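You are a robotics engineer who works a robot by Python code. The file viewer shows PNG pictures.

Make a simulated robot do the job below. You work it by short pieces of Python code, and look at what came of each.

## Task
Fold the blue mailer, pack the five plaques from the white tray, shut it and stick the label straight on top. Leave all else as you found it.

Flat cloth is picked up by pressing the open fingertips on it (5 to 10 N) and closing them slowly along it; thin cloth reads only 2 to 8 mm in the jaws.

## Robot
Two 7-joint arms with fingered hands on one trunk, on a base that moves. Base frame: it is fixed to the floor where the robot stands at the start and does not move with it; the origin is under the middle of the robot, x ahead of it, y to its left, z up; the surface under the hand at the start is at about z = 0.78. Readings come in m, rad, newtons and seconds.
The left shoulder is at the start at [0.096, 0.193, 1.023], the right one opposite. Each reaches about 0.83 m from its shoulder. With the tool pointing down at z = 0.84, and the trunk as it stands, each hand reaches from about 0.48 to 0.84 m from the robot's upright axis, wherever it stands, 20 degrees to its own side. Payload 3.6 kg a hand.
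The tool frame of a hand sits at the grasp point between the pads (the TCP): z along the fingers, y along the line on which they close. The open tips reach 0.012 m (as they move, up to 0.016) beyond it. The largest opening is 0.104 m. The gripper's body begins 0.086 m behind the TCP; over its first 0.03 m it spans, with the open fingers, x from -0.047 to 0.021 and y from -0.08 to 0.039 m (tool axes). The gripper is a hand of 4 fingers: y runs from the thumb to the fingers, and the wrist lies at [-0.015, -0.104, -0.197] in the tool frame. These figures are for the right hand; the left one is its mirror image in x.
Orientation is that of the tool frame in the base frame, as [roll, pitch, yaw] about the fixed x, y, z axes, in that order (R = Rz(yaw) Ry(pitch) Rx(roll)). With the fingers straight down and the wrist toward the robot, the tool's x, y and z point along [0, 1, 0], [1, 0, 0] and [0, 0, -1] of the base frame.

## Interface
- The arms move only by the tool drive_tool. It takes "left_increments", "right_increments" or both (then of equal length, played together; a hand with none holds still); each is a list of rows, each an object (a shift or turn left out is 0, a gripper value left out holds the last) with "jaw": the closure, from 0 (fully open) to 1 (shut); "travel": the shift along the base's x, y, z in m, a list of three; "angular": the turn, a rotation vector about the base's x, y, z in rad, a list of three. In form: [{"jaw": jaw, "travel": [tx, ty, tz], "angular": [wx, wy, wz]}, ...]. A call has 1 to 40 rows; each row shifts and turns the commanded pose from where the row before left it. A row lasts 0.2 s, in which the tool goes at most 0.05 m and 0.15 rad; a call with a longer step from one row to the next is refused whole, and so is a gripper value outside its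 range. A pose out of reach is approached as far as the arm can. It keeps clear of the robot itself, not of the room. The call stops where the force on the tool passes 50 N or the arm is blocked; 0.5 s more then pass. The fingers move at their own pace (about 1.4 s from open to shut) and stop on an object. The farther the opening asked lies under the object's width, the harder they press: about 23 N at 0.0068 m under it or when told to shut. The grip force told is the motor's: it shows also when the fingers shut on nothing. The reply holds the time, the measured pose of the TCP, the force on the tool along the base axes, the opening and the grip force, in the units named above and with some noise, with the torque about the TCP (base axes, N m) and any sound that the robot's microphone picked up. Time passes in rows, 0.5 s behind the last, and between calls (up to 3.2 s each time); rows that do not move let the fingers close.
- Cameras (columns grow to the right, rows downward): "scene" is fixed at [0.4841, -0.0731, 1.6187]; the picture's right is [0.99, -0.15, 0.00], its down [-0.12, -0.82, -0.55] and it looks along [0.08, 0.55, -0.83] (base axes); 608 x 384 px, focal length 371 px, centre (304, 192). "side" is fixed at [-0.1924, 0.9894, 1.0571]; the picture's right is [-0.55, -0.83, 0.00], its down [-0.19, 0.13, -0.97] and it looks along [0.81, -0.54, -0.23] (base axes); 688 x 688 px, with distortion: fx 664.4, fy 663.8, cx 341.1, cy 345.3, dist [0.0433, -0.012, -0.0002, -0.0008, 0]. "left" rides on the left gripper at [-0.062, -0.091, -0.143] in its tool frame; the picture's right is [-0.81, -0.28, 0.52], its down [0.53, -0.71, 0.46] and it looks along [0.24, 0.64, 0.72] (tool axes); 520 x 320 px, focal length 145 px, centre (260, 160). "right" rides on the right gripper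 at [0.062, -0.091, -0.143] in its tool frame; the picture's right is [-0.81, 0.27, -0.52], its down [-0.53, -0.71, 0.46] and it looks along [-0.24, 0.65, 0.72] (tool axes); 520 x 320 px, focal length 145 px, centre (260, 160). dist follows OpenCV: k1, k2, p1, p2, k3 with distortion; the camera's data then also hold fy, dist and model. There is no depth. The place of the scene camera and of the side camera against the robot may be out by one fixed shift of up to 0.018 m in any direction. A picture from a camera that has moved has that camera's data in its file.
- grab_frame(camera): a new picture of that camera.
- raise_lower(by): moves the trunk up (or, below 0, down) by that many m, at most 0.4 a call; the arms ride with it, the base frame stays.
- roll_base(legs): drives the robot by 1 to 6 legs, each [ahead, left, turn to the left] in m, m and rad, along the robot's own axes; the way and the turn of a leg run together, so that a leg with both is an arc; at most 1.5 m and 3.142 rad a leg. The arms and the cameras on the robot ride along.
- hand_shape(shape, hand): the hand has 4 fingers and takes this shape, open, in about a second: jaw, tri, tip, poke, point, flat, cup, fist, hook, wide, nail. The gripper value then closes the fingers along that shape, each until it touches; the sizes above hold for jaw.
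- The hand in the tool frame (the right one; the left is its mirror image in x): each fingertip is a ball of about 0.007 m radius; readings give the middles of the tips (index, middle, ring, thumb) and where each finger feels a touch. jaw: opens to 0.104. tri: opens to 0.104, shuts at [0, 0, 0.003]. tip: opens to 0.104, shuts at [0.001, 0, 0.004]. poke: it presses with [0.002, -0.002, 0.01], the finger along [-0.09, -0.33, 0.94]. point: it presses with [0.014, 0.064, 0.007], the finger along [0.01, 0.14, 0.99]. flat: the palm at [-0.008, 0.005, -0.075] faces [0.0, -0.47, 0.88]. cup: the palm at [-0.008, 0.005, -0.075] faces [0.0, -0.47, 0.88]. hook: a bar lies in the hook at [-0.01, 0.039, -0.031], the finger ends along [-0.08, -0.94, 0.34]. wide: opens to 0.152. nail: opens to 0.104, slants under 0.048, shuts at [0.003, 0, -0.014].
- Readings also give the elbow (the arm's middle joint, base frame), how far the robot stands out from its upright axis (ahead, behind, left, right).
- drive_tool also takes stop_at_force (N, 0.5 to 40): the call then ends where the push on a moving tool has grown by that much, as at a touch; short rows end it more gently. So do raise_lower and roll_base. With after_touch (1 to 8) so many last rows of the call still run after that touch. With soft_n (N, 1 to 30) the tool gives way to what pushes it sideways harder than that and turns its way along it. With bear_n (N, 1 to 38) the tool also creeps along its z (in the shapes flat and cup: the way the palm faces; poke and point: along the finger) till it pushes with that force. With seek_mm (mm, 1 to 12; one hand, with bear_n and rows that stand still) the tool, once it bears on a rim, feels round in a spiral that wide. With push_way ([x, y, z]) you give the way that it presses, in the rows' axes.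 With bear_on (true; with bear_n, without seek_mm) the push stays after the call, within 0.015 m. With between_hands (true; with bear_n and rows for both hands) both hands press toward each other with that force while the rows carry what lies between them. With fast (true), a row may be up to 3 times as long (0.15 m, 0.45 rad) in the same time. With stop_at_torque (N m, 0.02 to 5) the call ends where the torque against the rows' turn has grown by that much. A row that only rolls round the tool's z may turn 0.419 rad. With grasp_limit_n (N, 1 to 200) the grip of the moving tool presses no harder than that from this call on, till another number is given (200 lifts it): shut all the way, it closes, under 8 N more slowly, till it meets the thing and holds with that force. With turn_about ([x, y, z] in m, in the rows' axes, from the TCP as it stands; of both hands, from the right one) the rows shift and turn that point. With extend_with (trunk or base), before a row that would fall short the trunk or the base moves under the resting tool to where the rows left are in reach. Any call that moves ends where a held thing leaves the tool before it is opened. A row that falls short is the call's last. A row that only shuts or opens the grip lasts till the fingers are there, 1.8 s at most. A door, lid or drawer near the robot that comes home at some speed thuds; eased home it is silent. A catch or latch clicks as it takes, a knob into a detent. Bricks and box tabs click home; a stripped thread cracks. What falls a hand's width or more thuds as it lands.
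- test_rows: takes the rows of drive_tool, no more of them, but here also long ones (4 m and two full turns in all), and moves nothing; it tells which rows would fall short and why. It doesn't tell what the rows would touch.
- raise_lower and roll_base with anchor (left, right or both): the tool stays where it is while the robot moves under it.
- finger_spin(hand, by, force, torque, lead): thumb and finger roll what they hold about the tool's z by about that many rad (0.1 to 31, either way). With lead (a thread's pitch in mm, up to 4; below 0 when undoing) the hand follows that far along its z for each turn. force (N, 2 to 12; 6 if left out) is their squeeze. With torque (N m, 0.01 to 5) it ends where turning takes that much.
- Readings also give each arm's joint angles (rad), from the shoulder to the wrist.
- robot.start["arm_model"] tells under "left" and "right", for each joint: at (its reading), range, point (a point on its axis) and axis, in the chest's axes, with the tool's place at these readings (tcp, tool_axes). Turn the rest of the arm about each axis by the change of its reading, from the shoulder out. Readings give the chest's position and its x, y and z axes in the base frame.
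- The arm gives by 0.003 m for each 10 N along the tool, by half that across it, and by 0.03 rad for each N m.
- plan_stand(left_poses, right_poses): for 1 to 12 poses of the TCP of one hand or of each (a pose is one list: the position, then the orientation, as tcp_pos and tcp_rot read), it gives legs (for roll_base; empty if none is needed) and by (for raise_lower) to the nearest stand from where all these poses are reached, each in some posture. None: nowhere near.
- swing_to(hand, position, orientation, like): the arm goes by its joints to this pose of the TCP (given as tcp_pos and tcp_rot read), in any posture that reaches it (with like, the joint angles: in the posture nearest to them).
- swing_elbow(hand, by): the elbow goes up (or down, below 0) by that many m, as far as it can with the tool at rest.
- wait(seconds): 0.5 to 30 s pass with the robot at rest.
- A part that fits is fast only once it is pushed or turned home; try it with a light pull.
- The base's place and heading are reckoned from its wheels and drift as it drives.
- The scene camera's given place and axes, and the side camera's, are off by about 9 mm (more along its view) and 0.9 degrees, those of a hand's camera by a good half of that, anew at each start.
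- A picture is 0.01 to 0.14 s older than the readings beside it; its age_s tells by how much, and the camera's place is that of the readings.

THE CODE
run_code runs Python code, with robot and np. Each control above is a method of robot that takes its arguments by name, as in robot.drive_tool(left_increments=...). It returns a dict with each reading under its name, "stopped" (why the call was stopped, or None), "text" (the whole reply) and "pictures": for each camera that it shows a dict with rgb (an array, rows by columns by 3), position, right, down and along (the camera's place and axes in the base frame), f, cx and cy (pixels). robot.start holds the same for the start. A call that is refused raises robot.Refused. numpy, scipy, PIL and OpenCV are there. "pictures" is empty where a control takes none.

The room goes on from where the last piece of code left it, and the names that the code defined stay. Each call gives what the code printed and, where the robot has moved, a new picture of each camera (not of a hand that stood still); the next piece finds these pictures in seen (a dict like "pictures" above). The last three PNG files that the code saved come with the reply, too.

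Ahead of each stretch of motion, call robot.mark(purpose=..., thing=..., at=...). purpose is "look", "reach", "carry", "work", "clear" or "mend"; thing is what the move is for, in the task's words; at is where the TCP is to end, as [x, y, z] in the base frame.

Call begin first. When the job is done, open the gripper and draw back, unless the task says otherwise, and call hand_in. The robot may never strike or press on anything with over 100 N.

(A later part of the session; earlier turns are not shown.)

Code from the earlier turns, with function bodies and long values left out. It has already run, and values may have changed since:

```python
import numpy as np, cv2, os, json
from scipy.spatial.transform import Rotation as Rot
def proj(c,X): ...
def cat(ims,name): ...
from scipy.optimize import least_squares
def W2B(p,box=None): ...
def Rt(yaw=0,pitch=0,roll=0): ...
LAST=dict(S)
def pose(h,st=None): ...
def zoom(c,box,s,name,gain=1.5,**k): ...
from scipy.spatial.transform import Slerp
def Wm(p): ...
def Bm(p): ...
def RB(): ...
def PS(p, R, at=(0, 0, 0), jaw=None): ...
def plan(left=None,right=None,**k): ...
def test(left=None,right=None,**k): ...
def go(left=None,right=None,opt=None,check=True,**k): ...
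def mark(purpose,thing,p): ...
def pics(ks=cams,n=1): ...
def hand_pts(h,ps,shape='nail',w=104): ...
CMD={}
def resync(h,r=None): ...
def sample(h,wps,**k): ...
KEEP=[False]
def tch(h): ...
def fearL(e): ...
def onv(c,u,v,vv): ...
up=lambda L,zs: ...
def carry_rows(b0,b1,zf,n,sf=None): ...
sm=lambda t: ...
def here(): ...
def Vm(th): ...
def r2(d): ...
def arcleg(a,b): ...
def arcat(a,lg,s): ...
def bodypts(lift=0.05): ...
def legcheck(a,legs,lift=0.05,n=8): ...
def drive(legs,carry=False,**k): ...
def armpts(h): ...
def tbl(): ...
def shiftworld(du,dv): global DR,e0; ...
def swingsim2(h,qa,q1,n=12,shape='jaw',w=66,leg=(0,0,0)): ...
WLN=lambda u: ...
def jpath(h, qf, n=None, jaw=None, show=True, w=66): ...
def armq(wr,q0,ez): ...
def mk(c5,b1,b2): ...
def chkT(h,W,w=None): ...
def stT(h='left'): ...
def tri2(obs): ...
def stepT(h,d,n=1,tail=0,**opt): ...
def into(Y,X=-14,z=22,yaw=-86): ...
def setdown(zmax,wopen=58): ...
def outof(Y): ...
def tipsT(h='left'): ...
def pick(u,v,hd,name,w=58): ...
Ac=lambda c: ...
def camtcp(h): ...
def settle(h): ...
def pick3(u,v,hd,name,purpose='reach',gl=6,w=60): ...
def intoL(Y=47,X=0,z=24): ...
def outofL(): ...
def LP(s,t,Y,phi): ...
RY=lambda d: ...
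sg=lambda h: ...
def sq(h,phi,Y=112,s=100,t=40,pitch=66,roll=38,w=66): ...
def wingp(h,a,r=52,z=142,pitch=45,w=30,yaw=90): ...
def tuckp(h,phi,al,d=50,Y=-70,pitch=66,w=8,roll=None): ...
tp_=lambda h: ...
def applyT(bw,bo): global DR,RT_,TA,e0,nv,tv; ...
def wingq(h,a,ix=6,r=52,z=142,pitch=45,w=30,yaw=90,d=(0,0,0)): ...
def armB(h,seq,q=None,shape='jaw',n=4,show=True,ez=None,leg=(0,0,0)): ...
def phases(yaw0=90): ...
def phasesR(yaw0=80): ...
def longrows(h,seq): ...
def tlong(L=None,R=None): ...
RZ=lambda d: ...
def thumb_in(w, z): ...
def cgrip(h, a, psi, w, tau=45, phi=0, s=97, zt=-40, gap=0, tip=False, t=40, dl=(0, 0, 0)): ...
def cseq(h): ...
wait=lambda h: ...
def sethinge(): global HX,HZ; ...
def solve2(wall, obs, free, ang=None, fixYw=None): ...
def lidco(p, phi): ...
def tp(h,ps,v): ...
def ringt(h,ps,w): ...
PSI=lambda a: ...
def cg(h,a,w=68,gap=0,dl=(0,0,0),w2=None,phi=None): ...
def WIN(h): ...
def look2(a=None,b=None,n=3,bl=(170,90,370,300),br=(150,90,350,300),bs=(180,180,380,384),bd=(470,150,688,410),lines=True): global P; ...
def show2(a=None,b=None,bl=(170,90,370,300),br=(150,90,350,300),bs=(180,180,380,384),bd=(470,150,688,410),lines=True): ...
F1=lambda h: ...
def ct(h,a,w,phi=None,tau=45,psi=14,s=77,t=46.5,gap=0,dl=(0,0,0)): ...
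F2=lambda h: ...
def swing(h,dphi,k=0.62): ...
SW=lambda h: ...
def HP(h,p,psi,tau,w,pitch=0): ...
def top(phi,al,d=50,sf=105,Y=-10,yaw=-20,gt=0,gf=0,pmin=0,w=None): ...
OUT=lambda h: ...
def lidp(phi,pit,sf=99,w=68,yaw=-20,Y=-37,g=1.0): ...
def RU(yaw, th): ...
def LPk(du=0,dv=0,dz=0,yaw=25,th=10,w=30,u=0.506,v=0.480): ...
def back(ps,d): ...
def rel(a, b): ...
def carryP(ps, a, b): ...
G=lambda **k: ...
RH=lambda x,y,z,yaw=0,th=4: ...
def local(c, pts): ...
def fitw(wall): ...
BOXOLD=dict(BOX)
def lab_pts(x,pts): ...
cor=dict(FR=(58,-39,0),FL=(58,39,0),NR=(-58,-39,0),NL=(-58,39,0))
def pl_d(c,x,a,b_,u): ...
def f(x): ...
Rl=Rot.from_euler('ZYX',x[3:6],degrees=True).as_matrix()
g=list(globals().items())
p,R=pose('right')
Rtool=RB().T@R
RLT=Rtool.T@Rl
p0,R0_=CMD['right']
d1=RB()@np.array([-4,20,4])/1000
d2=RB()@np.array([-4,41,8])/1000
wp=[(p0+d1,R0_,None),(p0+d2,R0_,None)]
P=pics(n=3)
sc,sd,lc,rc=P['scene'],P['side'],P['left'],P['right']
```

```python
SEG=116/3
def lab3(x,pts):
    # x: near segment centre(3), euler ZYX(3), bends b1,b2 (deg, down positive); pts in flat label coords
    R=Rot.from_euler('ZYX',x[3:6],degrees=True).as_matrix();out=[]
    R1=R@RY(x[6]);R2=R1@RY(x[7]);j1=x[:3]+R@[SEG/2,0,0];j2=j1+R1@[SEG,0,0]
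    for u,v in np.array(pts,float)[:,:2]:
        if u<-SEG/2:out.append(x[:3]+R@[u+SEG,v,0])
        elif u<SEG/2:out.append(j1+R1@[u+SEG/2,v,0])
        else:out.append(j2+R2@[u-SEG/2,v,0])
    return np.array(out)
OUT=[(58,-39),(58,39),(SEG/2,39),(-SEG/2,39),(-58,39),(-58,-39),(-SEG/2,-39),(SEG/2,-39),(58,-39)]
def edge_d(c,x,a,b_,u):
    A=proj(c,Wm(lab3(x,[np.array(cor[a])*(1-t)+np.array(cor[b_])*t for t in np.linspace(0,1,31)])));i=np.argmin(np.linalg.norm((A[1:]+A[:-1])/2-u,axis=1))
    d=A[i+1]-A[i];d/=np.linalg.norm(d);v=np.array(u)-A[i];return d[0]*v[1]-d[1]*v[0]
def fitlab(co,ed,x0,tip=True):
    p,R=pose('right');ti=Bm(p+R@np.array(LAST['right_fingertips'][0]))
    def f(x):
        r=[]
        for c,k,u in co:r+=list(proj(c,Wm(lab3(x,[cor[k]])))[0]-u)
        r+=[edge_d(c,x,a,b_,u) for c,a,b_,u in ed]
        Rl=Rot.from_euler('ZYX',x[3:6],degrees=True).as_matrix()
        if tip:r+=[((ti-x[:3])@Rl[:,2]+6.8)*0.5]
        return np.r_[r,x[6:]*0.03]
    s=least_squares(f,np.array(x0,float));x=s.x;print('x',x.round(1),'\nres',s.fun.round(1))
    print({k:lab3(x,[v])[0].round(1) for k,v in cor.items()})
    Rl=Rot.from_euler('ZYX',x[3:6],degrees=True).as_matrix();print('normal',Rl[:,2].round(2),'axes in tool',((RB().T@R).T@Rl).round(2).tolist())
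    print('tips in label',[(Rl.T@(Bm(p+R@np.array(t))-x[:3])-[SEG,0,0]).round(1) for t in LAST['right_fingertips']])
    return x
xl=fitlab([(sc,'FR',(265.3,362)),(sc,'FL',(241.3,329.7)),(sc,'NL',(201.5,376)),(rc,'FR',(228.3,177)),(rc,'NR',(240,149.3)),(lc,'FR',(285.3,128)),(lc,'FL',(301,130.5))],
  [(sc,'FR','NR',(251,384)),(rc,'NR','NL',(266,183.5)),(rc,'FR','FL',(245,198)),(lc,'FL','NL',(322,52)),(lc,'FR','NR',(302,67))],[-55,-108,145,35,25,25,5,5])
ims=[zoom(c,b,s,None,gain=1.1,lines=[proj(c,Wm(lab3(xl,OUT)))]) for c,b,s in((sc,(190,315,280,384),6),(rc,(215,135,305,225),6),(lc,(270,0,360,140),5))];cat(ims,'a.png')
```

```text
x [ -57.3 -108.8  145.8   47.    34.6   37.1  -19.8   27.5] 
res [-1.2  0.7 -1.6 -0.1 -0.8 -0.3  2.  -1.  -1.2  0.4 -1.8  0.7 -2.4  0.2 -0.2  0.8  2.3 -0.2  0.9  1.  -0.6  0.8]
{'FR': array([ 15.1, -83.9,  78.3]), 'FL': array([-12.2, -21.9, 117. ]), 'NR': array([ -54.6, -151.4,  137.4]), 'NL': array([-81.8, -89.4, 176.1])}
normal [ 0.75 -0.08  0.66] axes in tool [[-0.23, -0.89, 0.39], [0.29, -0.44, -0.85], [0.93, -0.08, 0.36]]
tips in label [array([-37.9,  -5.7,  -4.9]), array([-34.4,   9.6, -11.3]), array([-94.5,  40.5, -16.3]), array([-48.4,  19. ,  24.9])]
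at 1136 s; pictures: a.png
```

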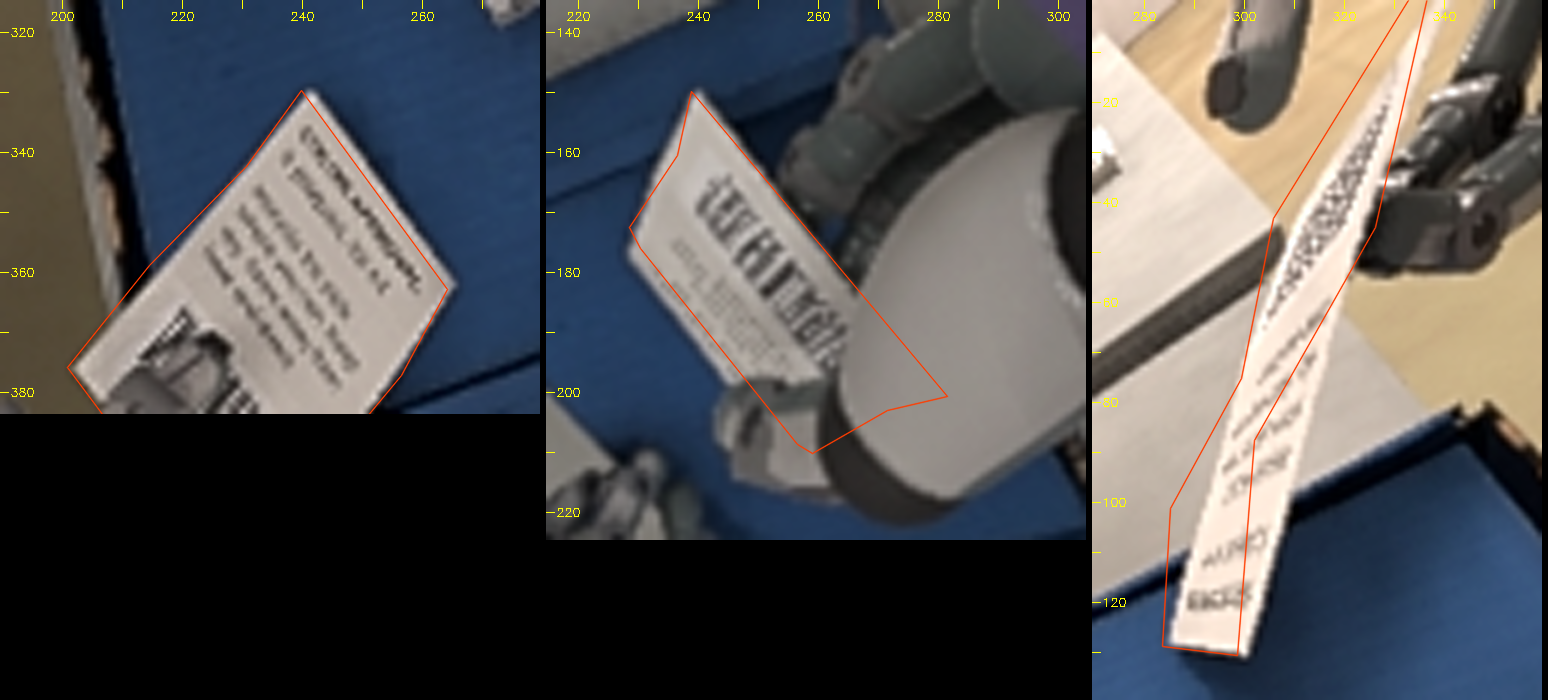

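```python
def fitlab(co,ed,x0,tip=True,wb=0.25,b0=(0,0)):
    p,R=pose('right');ti=Bm(p+R@np.array(LAST['right_fingertips'][0]))
    def f(x):
        r=[]
        for c,k,u in co:r+=list(proj(c,Wm(lab3(x,[cor[k]])))[0]-u)
        r+=[edge_d(c,x,a,b_,u) for c,a,b_,u in ed]
        Rl=Rot.from_euler('ZYX',x[3:6],degrees=True).as_matrix()
        if tip:r+=[((ti-x[:3])@Rl[:,2]+6.8)*0.5]
        return np.r_[r,(x[6:]-b0)*wb]
    s=least_squares(f,np.array(x0,float));x=s.x;print('x',x.round(1),'\nres',s.fun.round(1))
    print({k:lab3(x,[v])[0].round(1) for k,v in cor.items()})
    Rl=Rot.from_euler('ZYX',x[3:6],degrees=True).as_matrix();print('normal',Rl[:,2].round(2),'axes in tool',((RB().T@R).T@Rl).round(2).tolist())
    print('tips in label',[(Rl.T@(Bm(p+R@np.array(t))-x[:3])-[SEG,0,0]).round(1) for t in LAST['right_fingertips']])
    return x
xl=fitlab([(sc,'FR',(265.3,362)),(sc,'FL',(241.3,329.7)),(sc,'NL',(201.5,376)),(rc,'FR',(228.3,177)),(rc,'NR',(240,149.3)),(lc,'FR',(285.3,128)),(lc,'FL',(301,130.5))],
  [(sc,'FR','NR',(251,384)),(rc,'NR','NL',(266,183.5)),(rc,'FR','FL',(245,198)),(lc,'FL','NL',(322,52)),(lc,'FL','NL',(311,92)),(lc,'FR','NR',(302,67)),(lc,'FR','NR',(294,96)),(lc,'FR','NR',(309,47))],[-55,-108,145,35,25,25,0,0])
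ims=[zoom(c,b,s,None,gain=1.1,lines=[proj(c,Wm(lab3(xl,OUT)))]) for c,b,s in((sc,(190,315,280,384),6),(rc,(215,135,305,225),6),(lc,(270,0,360,140),5))];cat(ims,'a.png')
def intool(xl):
    p,R=pose('right');Rt_=RB().T@R;Rl=Rot.from_euler('ZYX',xl[3:6],degrees=True).as_matrix()
    return Rt_.T@Rl,Rt_.T@(xl[:3]-Bm(p))
RLT,CLT=intool(xl);print(CLT.round(1))
def LP(c,phi,yaw=0,roll=0): # right pose with the near segment's centre at c, pitched phi
    return PS(c,RZ(yaw)@RY(phi)@Rot.from_euler('x',roll,degrees=True).as_matrix()@RLT.T,at=CLT)
def laypose(phi,h=0,dx=0,dy=0,yaw=0,roll=0):
    return LP([-17.8+dx-SEG/2*np.cos(np.radians(phi)),dy,80.3+h+SEG/2*np.sin(np.radians(phi))],phi,yaw,roll)
for phi in(35,45,55,65):
    ps=laypose(phi);print(phi,Bm(ps[0]).round(),'tips',[Bm(ps[0]+ps[1]@np.array(t)).round() for t in LAST['right_fingertips']],'wrist',tp('right',ps,(-15,-104,-197)).round(),'cam',tp('right',ps,(62,-91,-143)).round())
    Pn,Rr,N=hand_pts('right',ps,'jaw',25);m=np.array([n=='f' for n in N]);print('   lowest finger',(Pn[m,2]-Rr[m]).min().round(1),end=' ')
    q,o=armB('right',[CMD['right'],ps],show=False,n=8);print(q.round(2),o[:,2].round())
```

```text
x [ -58.2 -109.7  146.8   45.2   33.    37.    -1.9   -1.9] 
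res [-1.3  0.7 -1.2 -0.3 -1.4  0.3  2.3 -1.3 -0.1 -0.6 -1.3  1.2 -3.   1.  -1.6  1.6  2.3 -0.3  0.3  0.8  0.3  3.   0.9 -0.5 -0.5]
{'FR': array([ 14.8, -83.7,  77.1]), 'FL': array([-11.4, -21.6, 116.5]), 'NR': array([ -56.5, -152.2,  137.6]), 'NL': array([-82.7, -90.2, 177. ])}
normal [ 0.73 -0.12  0.67] axes in tool [[-0.21, -0.89, 0.41], [0.26, -0.46, -0.85], [0.94, -0.08, 0.32]]
tips in label [array([-36.5,  -5.9,  -5. ]), array([-33.2,   9.4, -11.7]), array([-93.6,  40. , -15. ]), array([-46. ,  19.3,  24.8])]
[ 4.9 12.4  3.4]
35 [-34.  10. 101.] tips [array([-35.,  -6.,  86.]), array([-36.,   9.,  79.]), array([-87.,  40., 111.]), array([-25.,  19., 116.])] wrist [-195.   86.  236.] cam [-142.    8.  245.]
   lowest finger 60.8 [ 2.33  0.05 -1.69  1.91 -2.04  1.96  1.57] [0. 0.]
45 [-30.  10. 103.] tips [array([-33.,  -6.,  89.]), array([-36.,   9.,  82.]), array([-81.,  40., 122.]), array([-19.,  19., 117.])] wrist [-165.   86.  264.] cam [-111.    8.  264.]
   lowest finger 68.4 [ 2.32  0.07 -1.6   1.82 -1.91  1.96  1.42] [0. 0.]
55 [-26.  10. 105.] tips [array([-32.,  -6.,  91.]), array([-35.,   9.,  85.]), array([-73.,  40., 133.]), array([-13.,  19., 116.])] wrist [-131.   86.  287.] cam [-78.   8. 278.]
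   lowest finger 72.7 [ 2.34  0.07 -1.56  1.69 -1.76  1.94  1.29] [0. 0.]
65 [-21.  10. 106.] tips [array([-30.,  -6.,  94.]), array([-34.,   9.,  88.]), array([-63.,  40., 141.]), array([ -7.,  19., 115.])] wrist [-93.  86. 303.] cam [-43.   8. 285.]
   lowest finger 77.0 [ 2.35  0.06 -1.54  1.54 -1.62  1.94  1.14] [0. 0.]
at 1136 s; pictures: a.png
```

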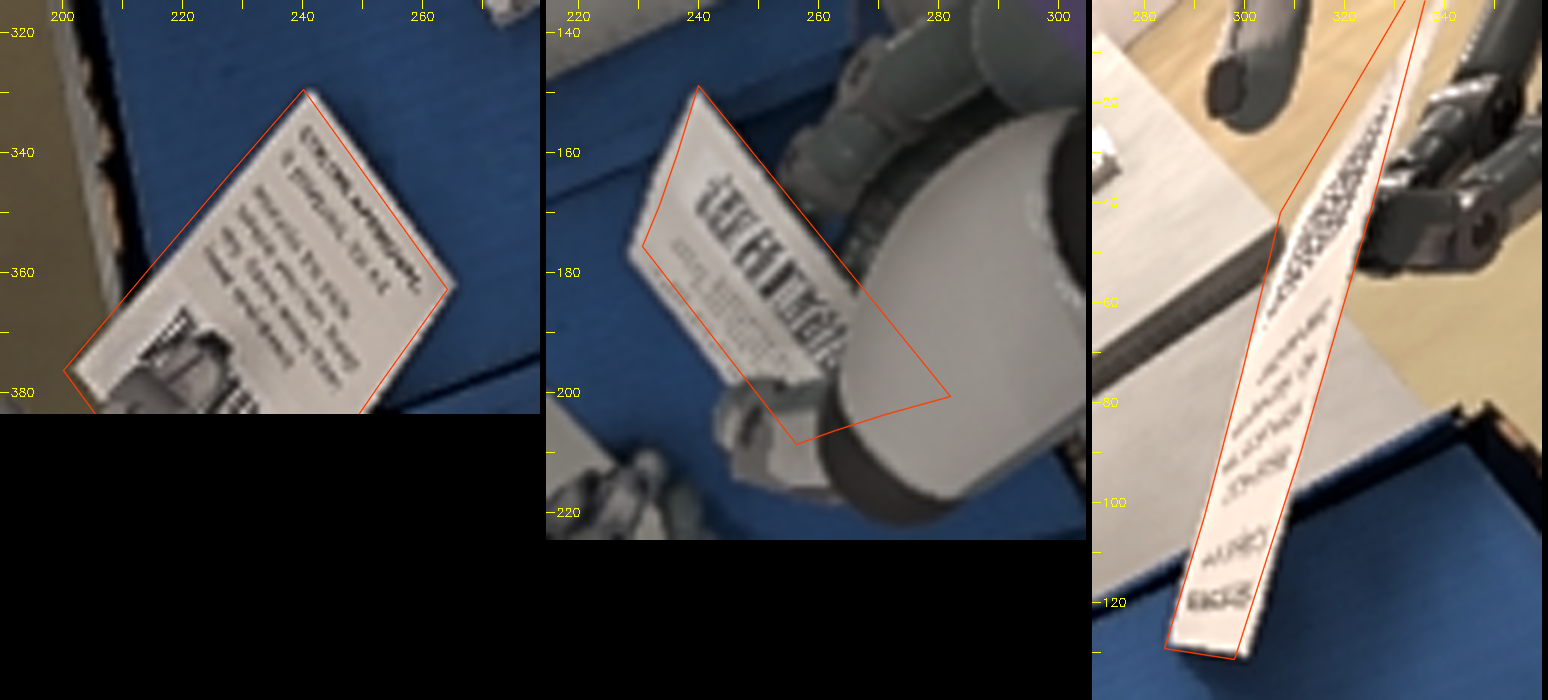

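```python
def hh(psL,psR,wL=6,wR=25):
    A,ra,na=hand_pts('left',psL,'jaw',wL);B,rb,nb=hand_pts('right',psR,'jaw',wR)
    D=np.linalg.norm(A[:,None]-B[None],axis=2)-ra[:,None]-rb[None];i,j=np.unravel_index(D.argmin(),D.shape)
    big=np.array([n not in('f','th') for n in na])[:,None]|np.array([n not in('f','th') for n in nb])[None]
    D2=np.where(big,D,999);i2,j2=np.unravel_index(D2.argmin(),D.shape)
    return '%s-%s %.0f | %s-%s %.0f'%(na[i],nb[j],D[i,j],na[i2],nb[j2],D2[i2,j2])
def LPr(c,phi,psi,rho):
    # hand heading psi within the label plane, hand rolled rho against the label (0 = pinch plane)
    Rb=RY(phi)@Rot.from_euler('x',rho,degrees=True).as_matrix()@RU(psi,0)
    return Rb
RA=laypose(58)
c_=[-17.8-18*np.cos(np.radians(50)),-5.6,81+18*np.sin(np.radians(50))]
RBp=PS(c_,RY(50)@RU(-12,0),at=(9.2,13,5))
for nm,psR in(('A',RA),('B',RBp)):
    print(nm,'wrist',tp('right',psR,(-15,-104,-197)).round(),'thumb',tp('right',psR,(0,-19.4,3)).round())
    for yaw in(-76,-95,-115,-135):
        for pit in(6,25):
            psL=PS([16,0,87],Rt(yaw,pit),at=(-6.7,9.7,4.5))
            q,o=armB('left',[CMD['left'],psL],show=False,n=6)
            print('  ',yaw,pit,hh(psL,psR),q.round(2),'err',o[:,2].max().round(),'board',o[:,0].min().round())
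```

```text
A wrist [-120.   86.  292.] thumb [-11.  19. 116.]
   -76 6 cam-wrist -6 | cam-wrist -6 [ 1.97  0.61 -1.1   1.58  1.68 -1.21 -0.44] err 0.0 board 243.0
   -76 25 th-th 17 | palm-th 29 [ 1.74  0.71 -0.94  1.66  1.83 -0.97 -0.66] err 0.0 board 224.0
   -95 6 th-th 21 | cam-wrist 36 [ 1.99  0.48 -1.07  1.33  1.85 -1.41 -0.87] err 0.0 board 239.0
   -95 25 f-th 17 | palm-th 35 [ 1.8   0.54 -0.91  1.32  2.04 -1.31 -1.06] err 0.0 board 195.0
   -115 6 f-th 21 | palm-th 39 [ 2.05  0.32 -1.08  1.02  1.94 -1.67 -1.26] err 0.0 board 236.0
   -115 25 f-th 18 | palm-th 40 [ 1.95  0.31 -0.95  0.84  2.11 -1.71 -1.41] err 0.0 board 193.0
   -135 6 f-th 18 | palm-th 36 [ 2.15  0.09 -1.14  0.6   1.93 -1.94 -1.7 ] err 0.0 board 235.0
   -135 25 f-th 18 | palm-th 44 [ 2.1   0.13 -1.2   0.19  2.26 -1.98 -1.75] err 151.0 board 141.0
B wrist [-64.  60. 318.] thumb [ -5.   4. 116.]
   -76 6 wrist-wrist 5 | wrist-wrist 5 [ 1.97  0.61 -1.1   1.58  1.68 -1.21 -0.44] err 0.0 board 243.0
   -76 25 f-th 6 | palm-th 12 [ 1.74  0.71 -0.94  1.66  1.83 -0.97 -0.66] err 0.0 board 224.0
   -95 6 f-th 9 | palm-th 22 [ 1.99  0.48 -1.07  1.33  1.85 -1.41 -0.87] err 0.0 board 239.0
   -95 25 f-th 6 | palm-th 18 [ 1.8   0.54 -0.91  1.32  2.04 -1.31 -1.06] err 0.0 board 195.0
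   -115 6 f-th 6 | palm-th 19 [ 2.05  0.32 -1.08  1.02  1.94 -1.67 -1.26] err 0.0 board 236.0
   -115 25 f-th 7 | palm-th 24 [ 1.95  0.31 -0.95  0.84  2.11 -1.71 -1.41] err 0.0 board 193.0
   -135 6 f-th 3 | palm-th 15 [ 2.15  0.09 -1.14  0.6   1.93 -1.94 -1.7 ] err 0.0 board 235.0
   -135 25 f-th 7 | palm-th 29 [ 2.1   0.13 -1.2   0.19  2.26 -1.98 -1.75] err 151.0 board 141.0
at 1136 s; pictures: none, as the robot has not moved
```

```python
resync('left');print(Bm(CMD['left'][0]).round(1));settle('right')
pl,Rl_=CMD['left'];pr,Rr_=CMD['right']
HOVR=LP([-18,0,168],42)
sl=Slerp([0,1],Rot.from_matrix([Rr_,HOVR[1]]))
WRr=[(pr+RB()@np.array([2,12,16])/1000,sl(0.12).as_matrix(),None),(0.4*pr+0.6*HOVR[0]+[0,0,0.008],sl(0.62).as_matrix(),None),HOVR]
WLl=[(pl+RB()@np.array([0,6,16])/1000,Rl_,None),PS([58,45,125],Rt(-95,8)),PS([50,72,128],Rt(-105,6))]
rows=plan(WLl,WRr,v=0.018,w=0.08);n=len(rows['left_increments']);print(n)
A=sample('left',WLl,v=0.018,w=0.08,n=n);B=sample('right',WRr,v=0.018,w=0.08,n=n)
for i in range(0,n+1,2):
    a=(A[0][i],A[1][i].as_matrix());b_=(B[0][i],B[1][i].as_matrix())
    Rb=RB().T@b_[1]@RLT;c=Bm(b_[0])+RB().T@b_[1]@CLT
    print(i,hh(a,b_),'FR',(c+Rb@[96.7,-39,0]).round(),'FL',(c+Rb@[96.7,39,0]).round(),'L',Bm(a[0]).round())
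test(WLl,WRr,v=0.018,w=0.08)
armB('right',[CMD['right']]+WRr+[laypose(58,3)]);armB('left',[CMD['left']]+WLl);
```

```text
[58.3  6.5 91.2]
settle right [ 0.3 -0.2  2. ] vs cmd [ 1.  -1.9  0.4]
10
0 palm-th 113 | palm-th 113 FR [ 12. -83.  76.] FL [-14. -21. 116.] L [58.  6. 91.]
2 palm-th 106 | palm-th 106 FR [ 17. -79.  92.] FL [ -6. -13. 126.] L [ 58.  14. 109.]
4 palm-th 88 | palm-th 88 FR [ 27. -71.  93.] FL [ 10.   1. 119.] L [ 58.  26. 118.]
6 palm-th 67 | palm-th 67 FR [ 40. -60.  96.] FL [ 29.  16. 112.] L [ 58.  39. 124.]
8 palm-th 49 | palm-th 49 FR [ 48. -49. 100.] FL [ 44.  29. 107.] L [ 56.  56. 127.]
10 f-th 34 | palm-th 35 FR [ 54. -39. 103.] FL [ 54.  39. 103.] L [ 50.  72. 128.]
10 rows: ['every row is in reach']
 0 [ -59. -106.  162.] [ 2.22  0.95 -1.23  2.39 -1.76  1.43  0.99] err 0 elb [-246. -448.  253.] d 0.274 board hand 517 arm 649 bench 225
 1 [-57. -94. 178.] [ 2.3   0.83 -1.24  2.36 -1.75  1.55  1.08] err 0 elb [-221. -422.  270.] d 0.285 board hand 509 arm 634 bench 225
 2 [-34. -36. 179.] [ 2.42  0.38 -1.42  2.09 -1.82  1.84  1.31] err 0 elb [-159. -300.  309.] d 0.352 board hand 450 arm 530 bench 229
 3 [-17.  10. 177.] [ 2.5   0.07 -1.56  1.76 -1.8   1.96  1.35] err 0 elb [-152. -203.  330.] d 0.427 board hand 404 arm 444 bench 248
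 4 [-25.  10. 108.] [ 2.37  0.07 -1.57  1.65 -1.69  1.92  1.24] err 0 elb [-143. -202.  291.] d 0.450 board hand 388 arm 400 bench 222
 0 [58.  6. 91.] [ 2.    0.51 -1.1   1.38  1.7  -1.23 -0.55] err 0 elb [-176.  305.  195.] d 0.500 board hand 273 arm 242 bench 133
 1 [ 58.  12. 107.] [ 2.03  0.52 -1.09  1.37  1.71 -1.26 -0.55] err 0 elb [-175.  307.  203.] d 0.501 board hand 273 arm 243 bench 135
 2 [ 58.  45. 125.] [ 2.07  0.45 -1.03  1.09  1.91 -1.53 -1.01] err 0 elb [-166.  288.  216.] d 0.544 board hand 229 arm 217 bench 141
 3 [ 50.  72. 128.] [ 2.11  0.43 -1.04  0.98  1.94 -1.7  -1.2 ] err 0 elb [-163.  282.  226.] d 0.557 board hand 215 arm 206 bench 153
at 1136 s; pictures: scene, side
```

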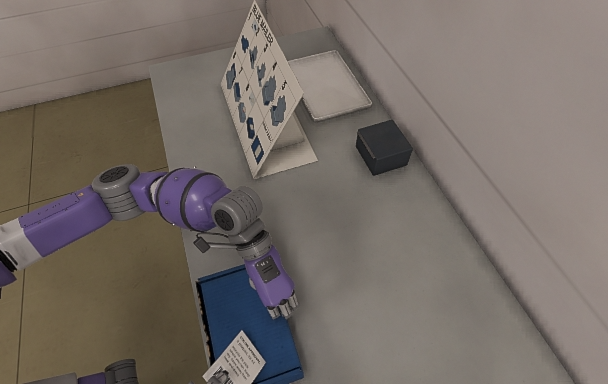

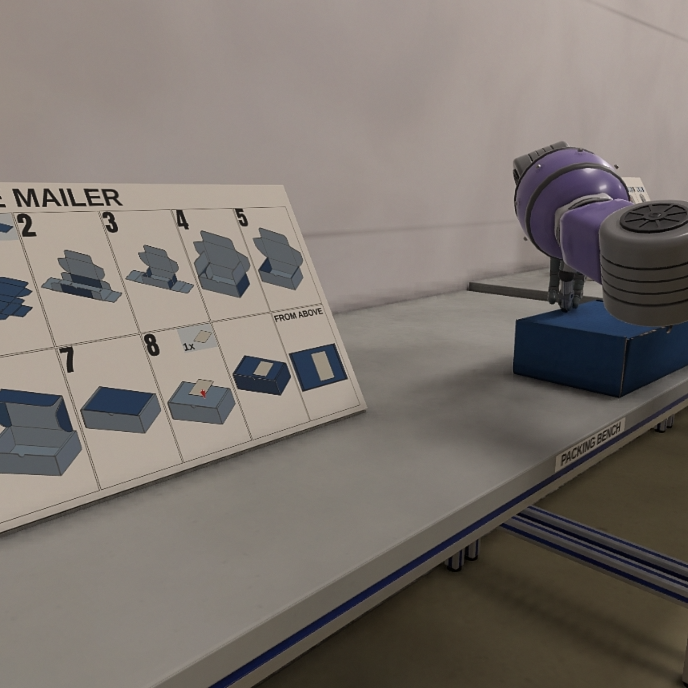

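```python
mark('mend','label',HOVR)
r=go(WLl,WRr,v=0.014,w=0.065,check=False)
tch('right')
P=pics(n=3);sc,sd,lc,rc=P['scene'],P['side'],P['left'],P['right']
def curlab():
    p,R=camtcp('right')[0],pose('right')[1];Rt_=RB().T@R
    return np.r_[Bm(p)+Rt_@CLT,Rot.from_matrix(Rt_@RLT).as_euler('ZYX',degrees=True),0,0]
x0=curlab();print(x0.round(1))
def showlab(x,ks=('scene','right','left'),lines=True,m=22):
    for k,nm in zip(ks,('a.png','b.png','c.png')):
        c=P[k];u=proj(c,Wm(lab3(x,OUT)));H,W_=c['rgb'].shape[:2]
        b=(int(max(0,u[:,0].min()-m)),int(max(0,u[:,1].min()-m)),int(min(W_,u[:,0].max()+m)),int(min(H,u[:,1].max()+m)))
        s=max(2,int(900/max(b[2]-b[0],b[3]-b[1])));zoom(c,b,s,nm,gain=1.15,pts=u[[0,1,4,5]] if not lines else None,lines=[u] if lines else None)
showlab(x0,lines=False)
```

```text
!! right off its command by [ 2.6  1.3 -3.2]
t 1139.6 stopped: None
   left [ 52.6  72.5 126.1] F [-0.1 -1.1  0.4] w 0.0058 ff 0.1 touch [] 
   right [-14.4  11.6 173.9] F [-0.1  0.2 -0.5] w 0.0257 ff 0.0 touch [0] 
right tips [array([-17. ,  -6. , 160.1]), array([-19.2,  10.7, 152.4]), array([-66.3,  41.3, 190.3]), array([ -4.3,  20.6, 188.2])] touch [array([-12.8,  -5.9, 165.9]), None, None, None]
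[-15.4   1.1 166.6   0.1  41.9   0.1   0.    0. ]
at 1140 s; pictures: scene, right, left, side, a.png, b.png, c.png
```

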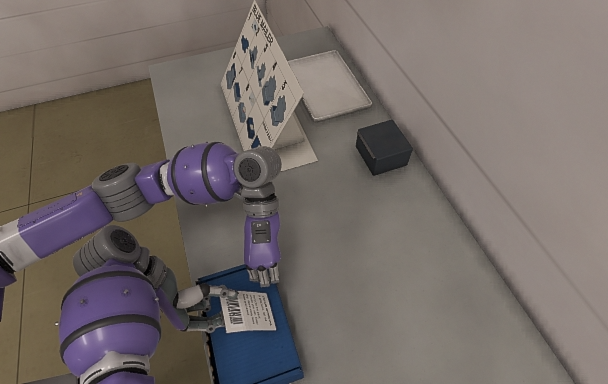

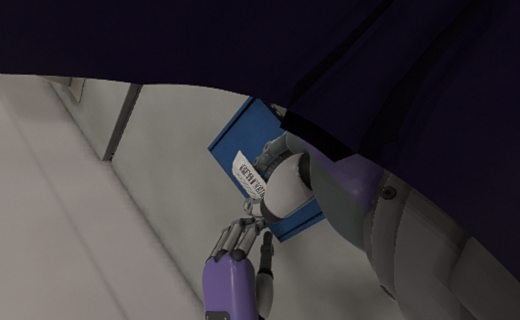

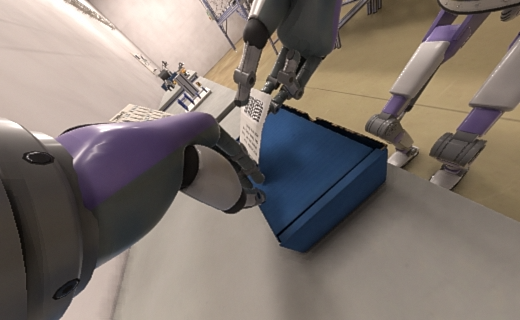

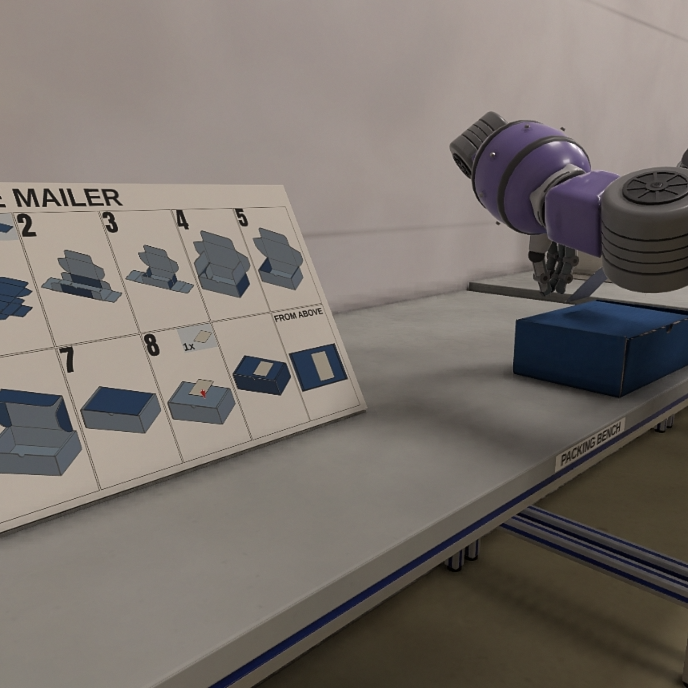

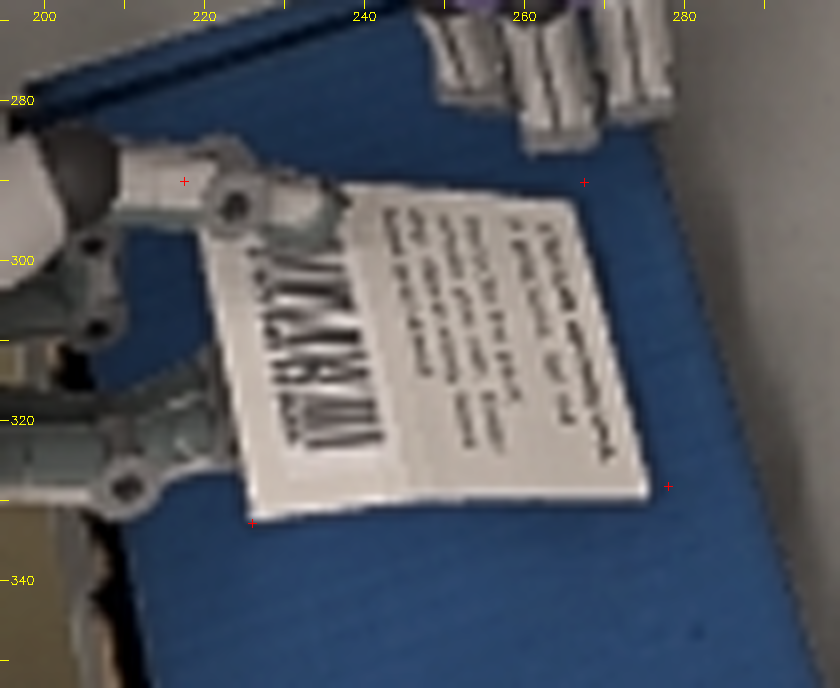

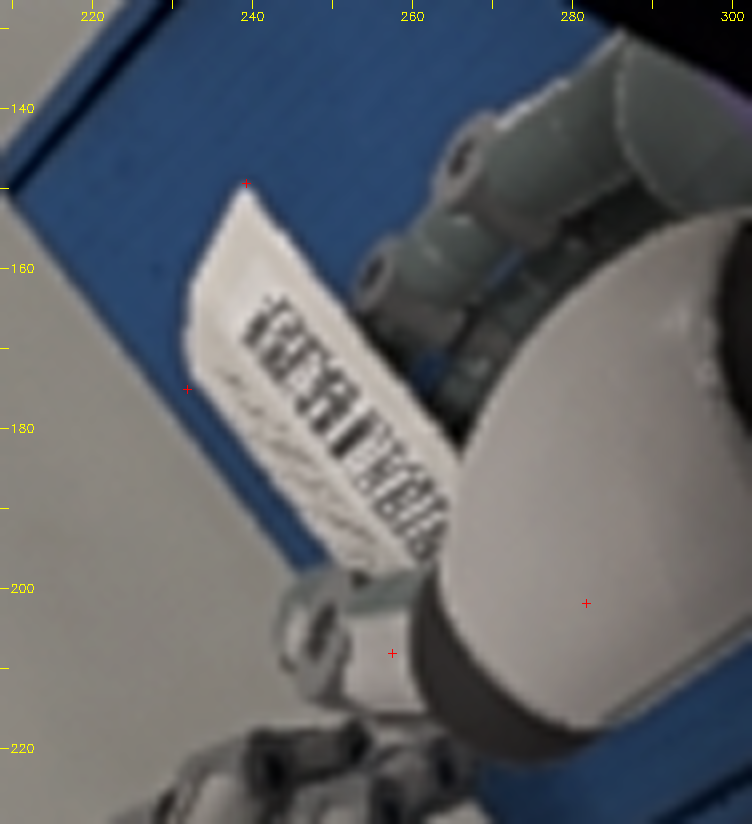

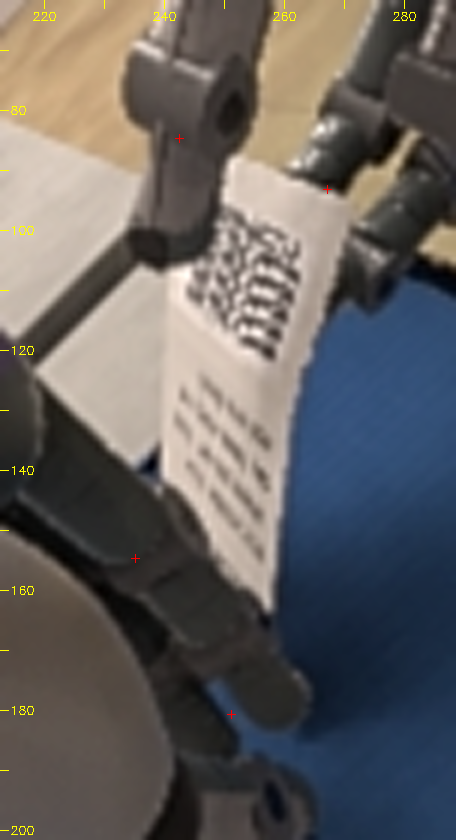

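```python
zoom(sd,(550,250,640,335),9,'b.png',gain=1.8)
xl=fitlab([(sc,'FR',(275.7,329.7)),(sc,'FL',(265.8,292.3)),(sc,'NR',(225.7,332.5)),(rc,'NR',(239.3,149.3)),(lc,'NL',(271,95))],
  [(sc,'FL','NL',(238,290)),(sc,'NR','NL',(219.5,298)),(sc,'FR','NR',(246,329.7)),(rc,'NR','NL',(265.5,183)),(rc,'FR','NR',(232,164)),(lc,'FL','NL',(258,162)),(lc,'FL','NL',(263.5,120)),(lc,'FR','NR',(239.5,135)),(lc,'NR','NL',(252,87.5))],x0+[0,0,0,0,0,0,10,3],wb=0.08,b0=(10,3))
ims=[zoom(c,b,s,None,gain=1.1,lines=[proj(c,Wm(lab3(xl,OUT)))]) for c,b,s in((sc,(205,275,290,345),6),(rc,(220,140,295,220),6),(lc,(225,75,285,190),5),(sd,(560,260,620,320),6))];cat(ims,'a.png')
settle('right');settle('left')
```

```text
x [-14.5   2.  167.2  -1.   35.2  -3.5  17.9  -8.2] 
res [ 0.6  0.2 -0.3  0.5  0.2 -0.4  0.1  1.1 -1.1 -0.  -0.1  0.7  0.   1.9 -1.5 -0.5  1.   1.2 -0.5 -0.4  0.6 -0.9]
{'FR': array([ 52.7, -39.2,  99.9]), 'FL': array([51.3, 38.6, 96. ]), 'NR': array([-29.6, -36.7, 180.3]), 'NL': array([-31. ,  41.2, 176.4])}
normal [0.58 0.05 0.82] axes in tool [[-0.15, -0.91, 0.39], [0.16, -0.41, -0.9], [0.98, -0.07, 0.21]]
tips in label [array([-36.5,  -7.5,  -7.7]), array([-34.1,   9.6, -14.3]), array([-94.9,  39. ,  -9. ]), array([-42.7,  17.3,  23.9])]
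settle right [ 0.  -0.2  1.8] vs cmd [ 2.4  1.4 -1.4]
settle left [-2.8  1.8 -0.7] vs cmd [-0.2  2.6 -2.6]
at 1140 s; pictures: b.png, a.png
```

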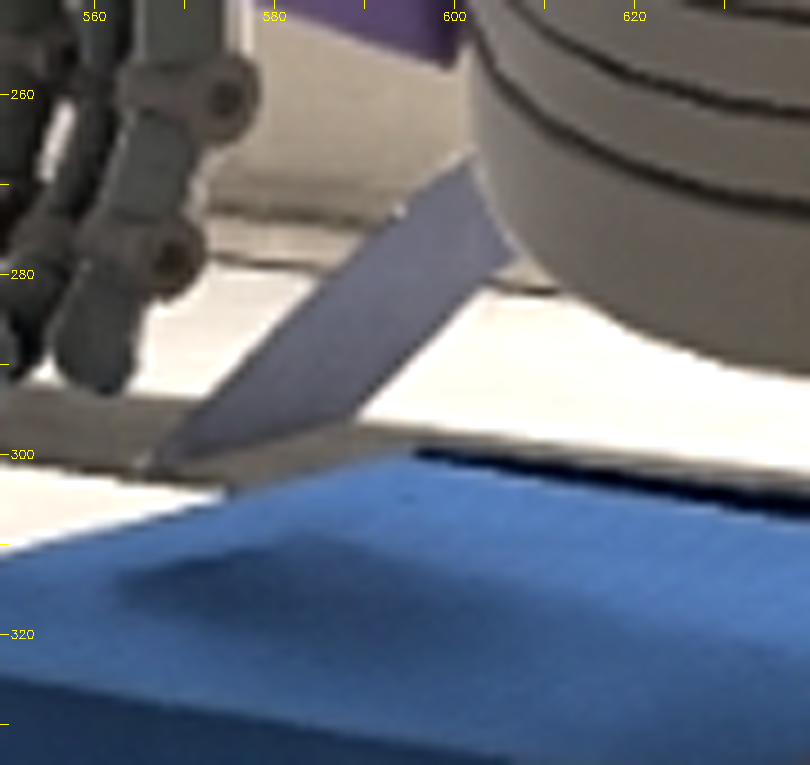

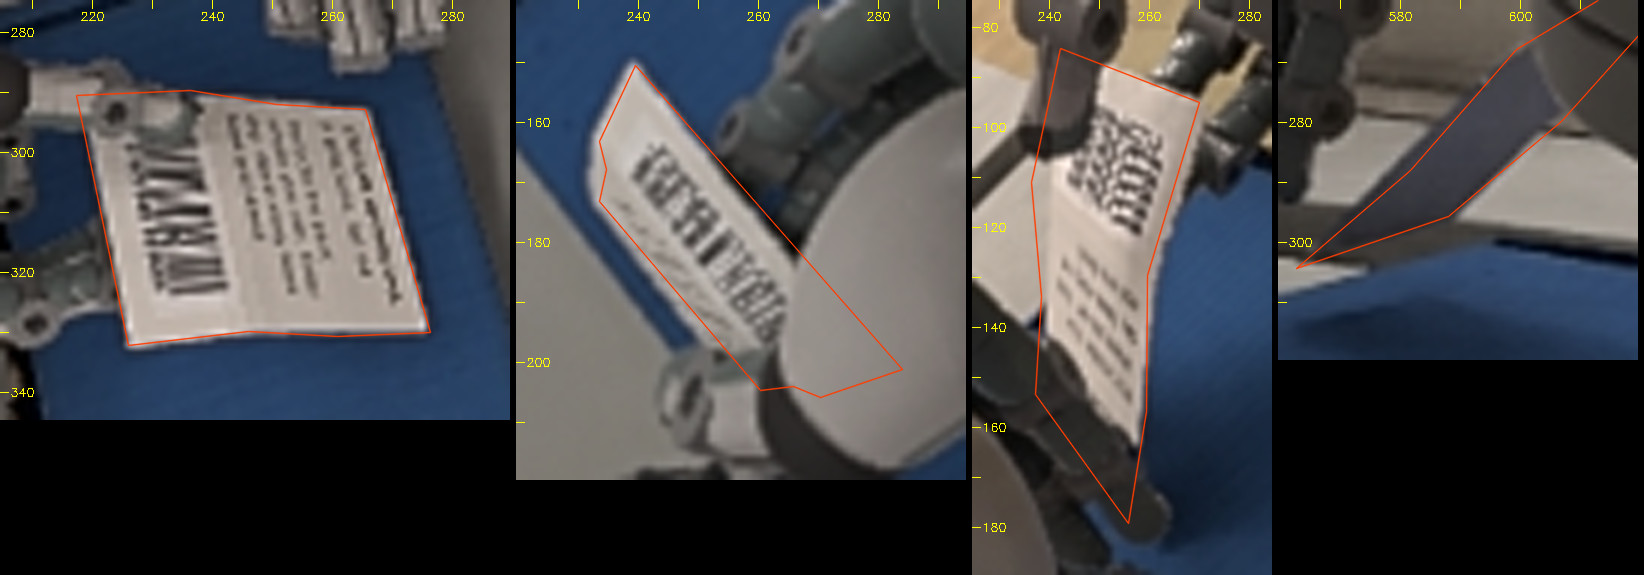

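```python
xl=fitlab([(sc,'FR',(275.7,329.7)),(sc,'FL',(265.8,292.3)),(sc,'NR',(225.7,332.5)),(rc,'NR',(239.3,149.3)),(lc,'NL',(271,95)),(sd,'FL',(565.5,301.5)),(sd,'FR',(589,296))],
  [(sc,'FL','NL',(238,290)),(sc,'NR','NL',(219.5,298)),(sc,'FR','NR',(246,329.7)),(rc,'NR','NL',(265.5,183)),(rc,'FR','NR',(232,164)),(lc,'FL','NL',(258,162)),(lc,'FL','NL',(263.5,120)),(lc,'FR','NR',(239.5,135)),(lc,'NR','NL',(252,87.5))],x0+[0,0,0,0,0,0,10,3],wb=0.3,b0=(11,3))
p,R=CMD['right'];Rt_=RB().T@R;Rl=Rot.from_euler('ZYX',xl[3:6],degrees=True).as_matrix()
RLT,CLT=Rt_.T@Rl,Rt_.T@(xl[:3]-Bm(p));print(RLT.round(2),CLT.round(1))
WRr=[LP([-14,0,148],40),LP([-23,0,126],48),LP([-27.5,0,109],54)]
fin=laypose(55,0)
for ps in WRr+[fin]:
    Pn,Rr,N=hand_pts('right',ps,'jaw',25);loc=(Wm(Pn)-ps[0])@ps[1]*1000;m=np.array([n=='f' for n in N])&(loc[:,0]>-20)
    i=np.argmin((Pn[:,2]-Rr)[m]);print(Bm(ps[0]).round(),'lowest idx/mid',Pn[m][i].round(),(Pn[:,2]-Rr)[m][i].round(1),'tips',[Bm(ps[0]+ps[1]@np.array(t)).round() for t in LAST['right_fingertips']],hh(CMD['left'],ps))
armB('right',[CMD['right']]+WRr+[fin]);print(LAST['right_joint angles']);test(right=WRr+[fin],v=0.01,w=0.05)
```

```text
x [-15.3   1.9 167.8  -1.4  37.1  -3.6  12.   -0.4] 
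res [ 0.1  0.7 -0.6  0.8 -0.3 -0.4  0.   0.8 -1.4 -1.  -2.3  2.8 -0.2 -0.3  0.1  1.   0.4  1.8 -1.8  0.5  0.9  2.1  0.3 -0.3  0.3 -1. ]
{'FR': array([ 51.5, -39.7,  99.9]), 'FL': array([50.5, 38.2, 96. ]), 'NR': array([-30.3, -36.7, 181.4]), 'NL': array([-31.2,  41.2, 177.5])}
normal [0.6  0.05 0.8 ] axes in tool [[-0.16, -0.91, 0.38], [0.19, -0.41, -0.89], [0.97, -0.07, 0.24]]
tips in label [array([-35.2,  -7.4,  -7.5]), array([-32.7,   9.7, -14.1]), array([-93.7,  38.9, -10.9]), array([-42.5,  17.5,  23.8])]
[[-0.16 -0.91  0.38]
 [ 0.19 -0.41 -0.89]
 [ 0.97 -0.07  0.24]] [ 4.7 11.1  3. ]
[-13.   9. 156.] lowest idx/mid [-19.  11. 135.] 128.0 tips [array([-16.,  -8., 142.]), array([-18.,   9., 135.]), array([-63.,  39., 177.]), array([ -2.,  17., 171.])] f-th 36 | palm-th 42
[-20.   9. 134.] lowest idx/mid [-30.  11. 114.] 106.8 tips [array([-26.,  -8., 120.]), array([-29.,   9., 114.]), array([-68.,  39., 161.]), array([ -8.,  17., 147.])] f-th 44 | palm-th 61
[-24.   9. 117.] lowest idx/mid [-36.  11.  98.] 90.7 tips [array([-31.,  -8., 104.]), array([-35.,   9.,  98.]), array([-68.,  39., 149.]), array([-10.,  17., 128.])] f-th 53 | palm-th 64
[-25.   9. 104.] lowest idx/mid [-38.  11.  85.] 78.0 tips [array([-32.,  -8.,  91.]), array([-36.,   9.,  85.]), array([-69.,  39., 137.]), array([-11.,  17., 115.])] f-th 58 | palm-th 69
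 0 [-14.  11. 176.] [ 2.61  0.06 -1.68  1.76 -1.71  1.83  1.38] err 0 elb [-162. -201.  362.] d 0.428 board hand 401 arm 441 bench 278
 1 [-13.   9. 156.] [ 2.57  0.09 -1.68  1.76 -1.7   1.79  1.39] err 0 elb [-157. -209.  350.] d 0.429 board hand 399 arm 434 bench 267
 2 [-20.   9. 134.] [ 2.52  0.09 -1.66  1.7  -1.62  1.79  1.32] err 0 elb [-152. -209.  336.] d 0.439 board hand 395 arm 421 bench 258
 3 [-24.   9. 117.] [ 2.48  0.09 -1.66  1.65 -1.57  1.79  1.27] err 0 elb [-149. -208.  325.] d 0.450 board hand 392 arm 408 bench 248
 4 [-25.   9. 104.] [ 2.46  0.09 -1.67  1.65 -1.57  1.78  1.27] err 0 elb [-147. -208.  318.] d 0.450 board hand 390 arm 402 bench 238
[2.608, 0.063, -1.684, 1.763, -1.71, 1.826, 1.384]
10 rows: ['every row is in reach']
at 1140 s; pictures: scene, side
```

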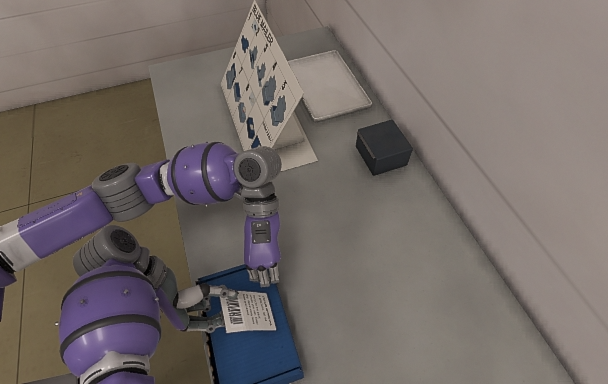

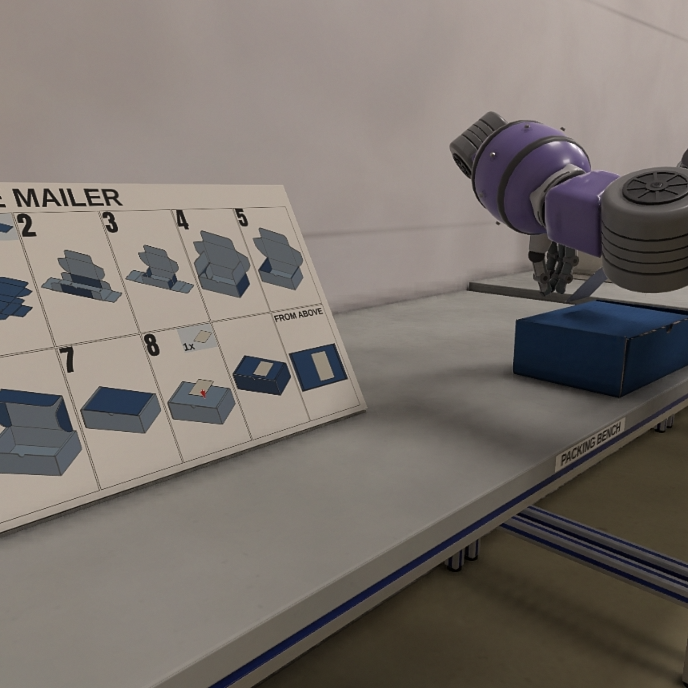

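```python
WRr=[LP([-14,0,148],40),LP([-23,0,126],48),LP([-27.5,0,109],54),laypose(55,5)]
mark('mend','label',WRr[-1])
r=go(right=WRr,v=0.007,w=0.04,check=False,opt=dict(stop_at_force=3))
settle('right');tch('right')
P=pics(n=3);sc,sd,lc,rc=P['scene'],P['side'],P['left'],P['right']
x0=curlab();x0[6:]=[-45,-10];print(x0.round(1))
showlab(x0,ks=('scene','side','left'),lines=False)
```

```text
t 1143.6 stopped: None
   left [ 52.7  72.7 125.9] F [ 0.7 -1.   0.4] w 0.0058 ff 0.0 touch [] 
   right [-24.9  10.1 106.9] F [-0.4  0.   0.7] w 0.0257 ff 0.1 touch [0] 
settle right [1.4 0.  1.6] vs cmd [ 1.7  1.1 -0.3]
right tips [array([-32. ,  -5.9,  94.1]), array([-36.1,  10.4,  87.9]), array([-68.5,  39.5, 139.8]), array([-10.7,  18.2, 117.8])] touch [array([-27.3,  -5.1,  99.6]), None, None, None]
[-27.1   1.  100.8   0.2  54.9   0.3 -45.  -10. ]
at 1144 s; pictures: scene, right, side, a.png, b.png, c.png
```

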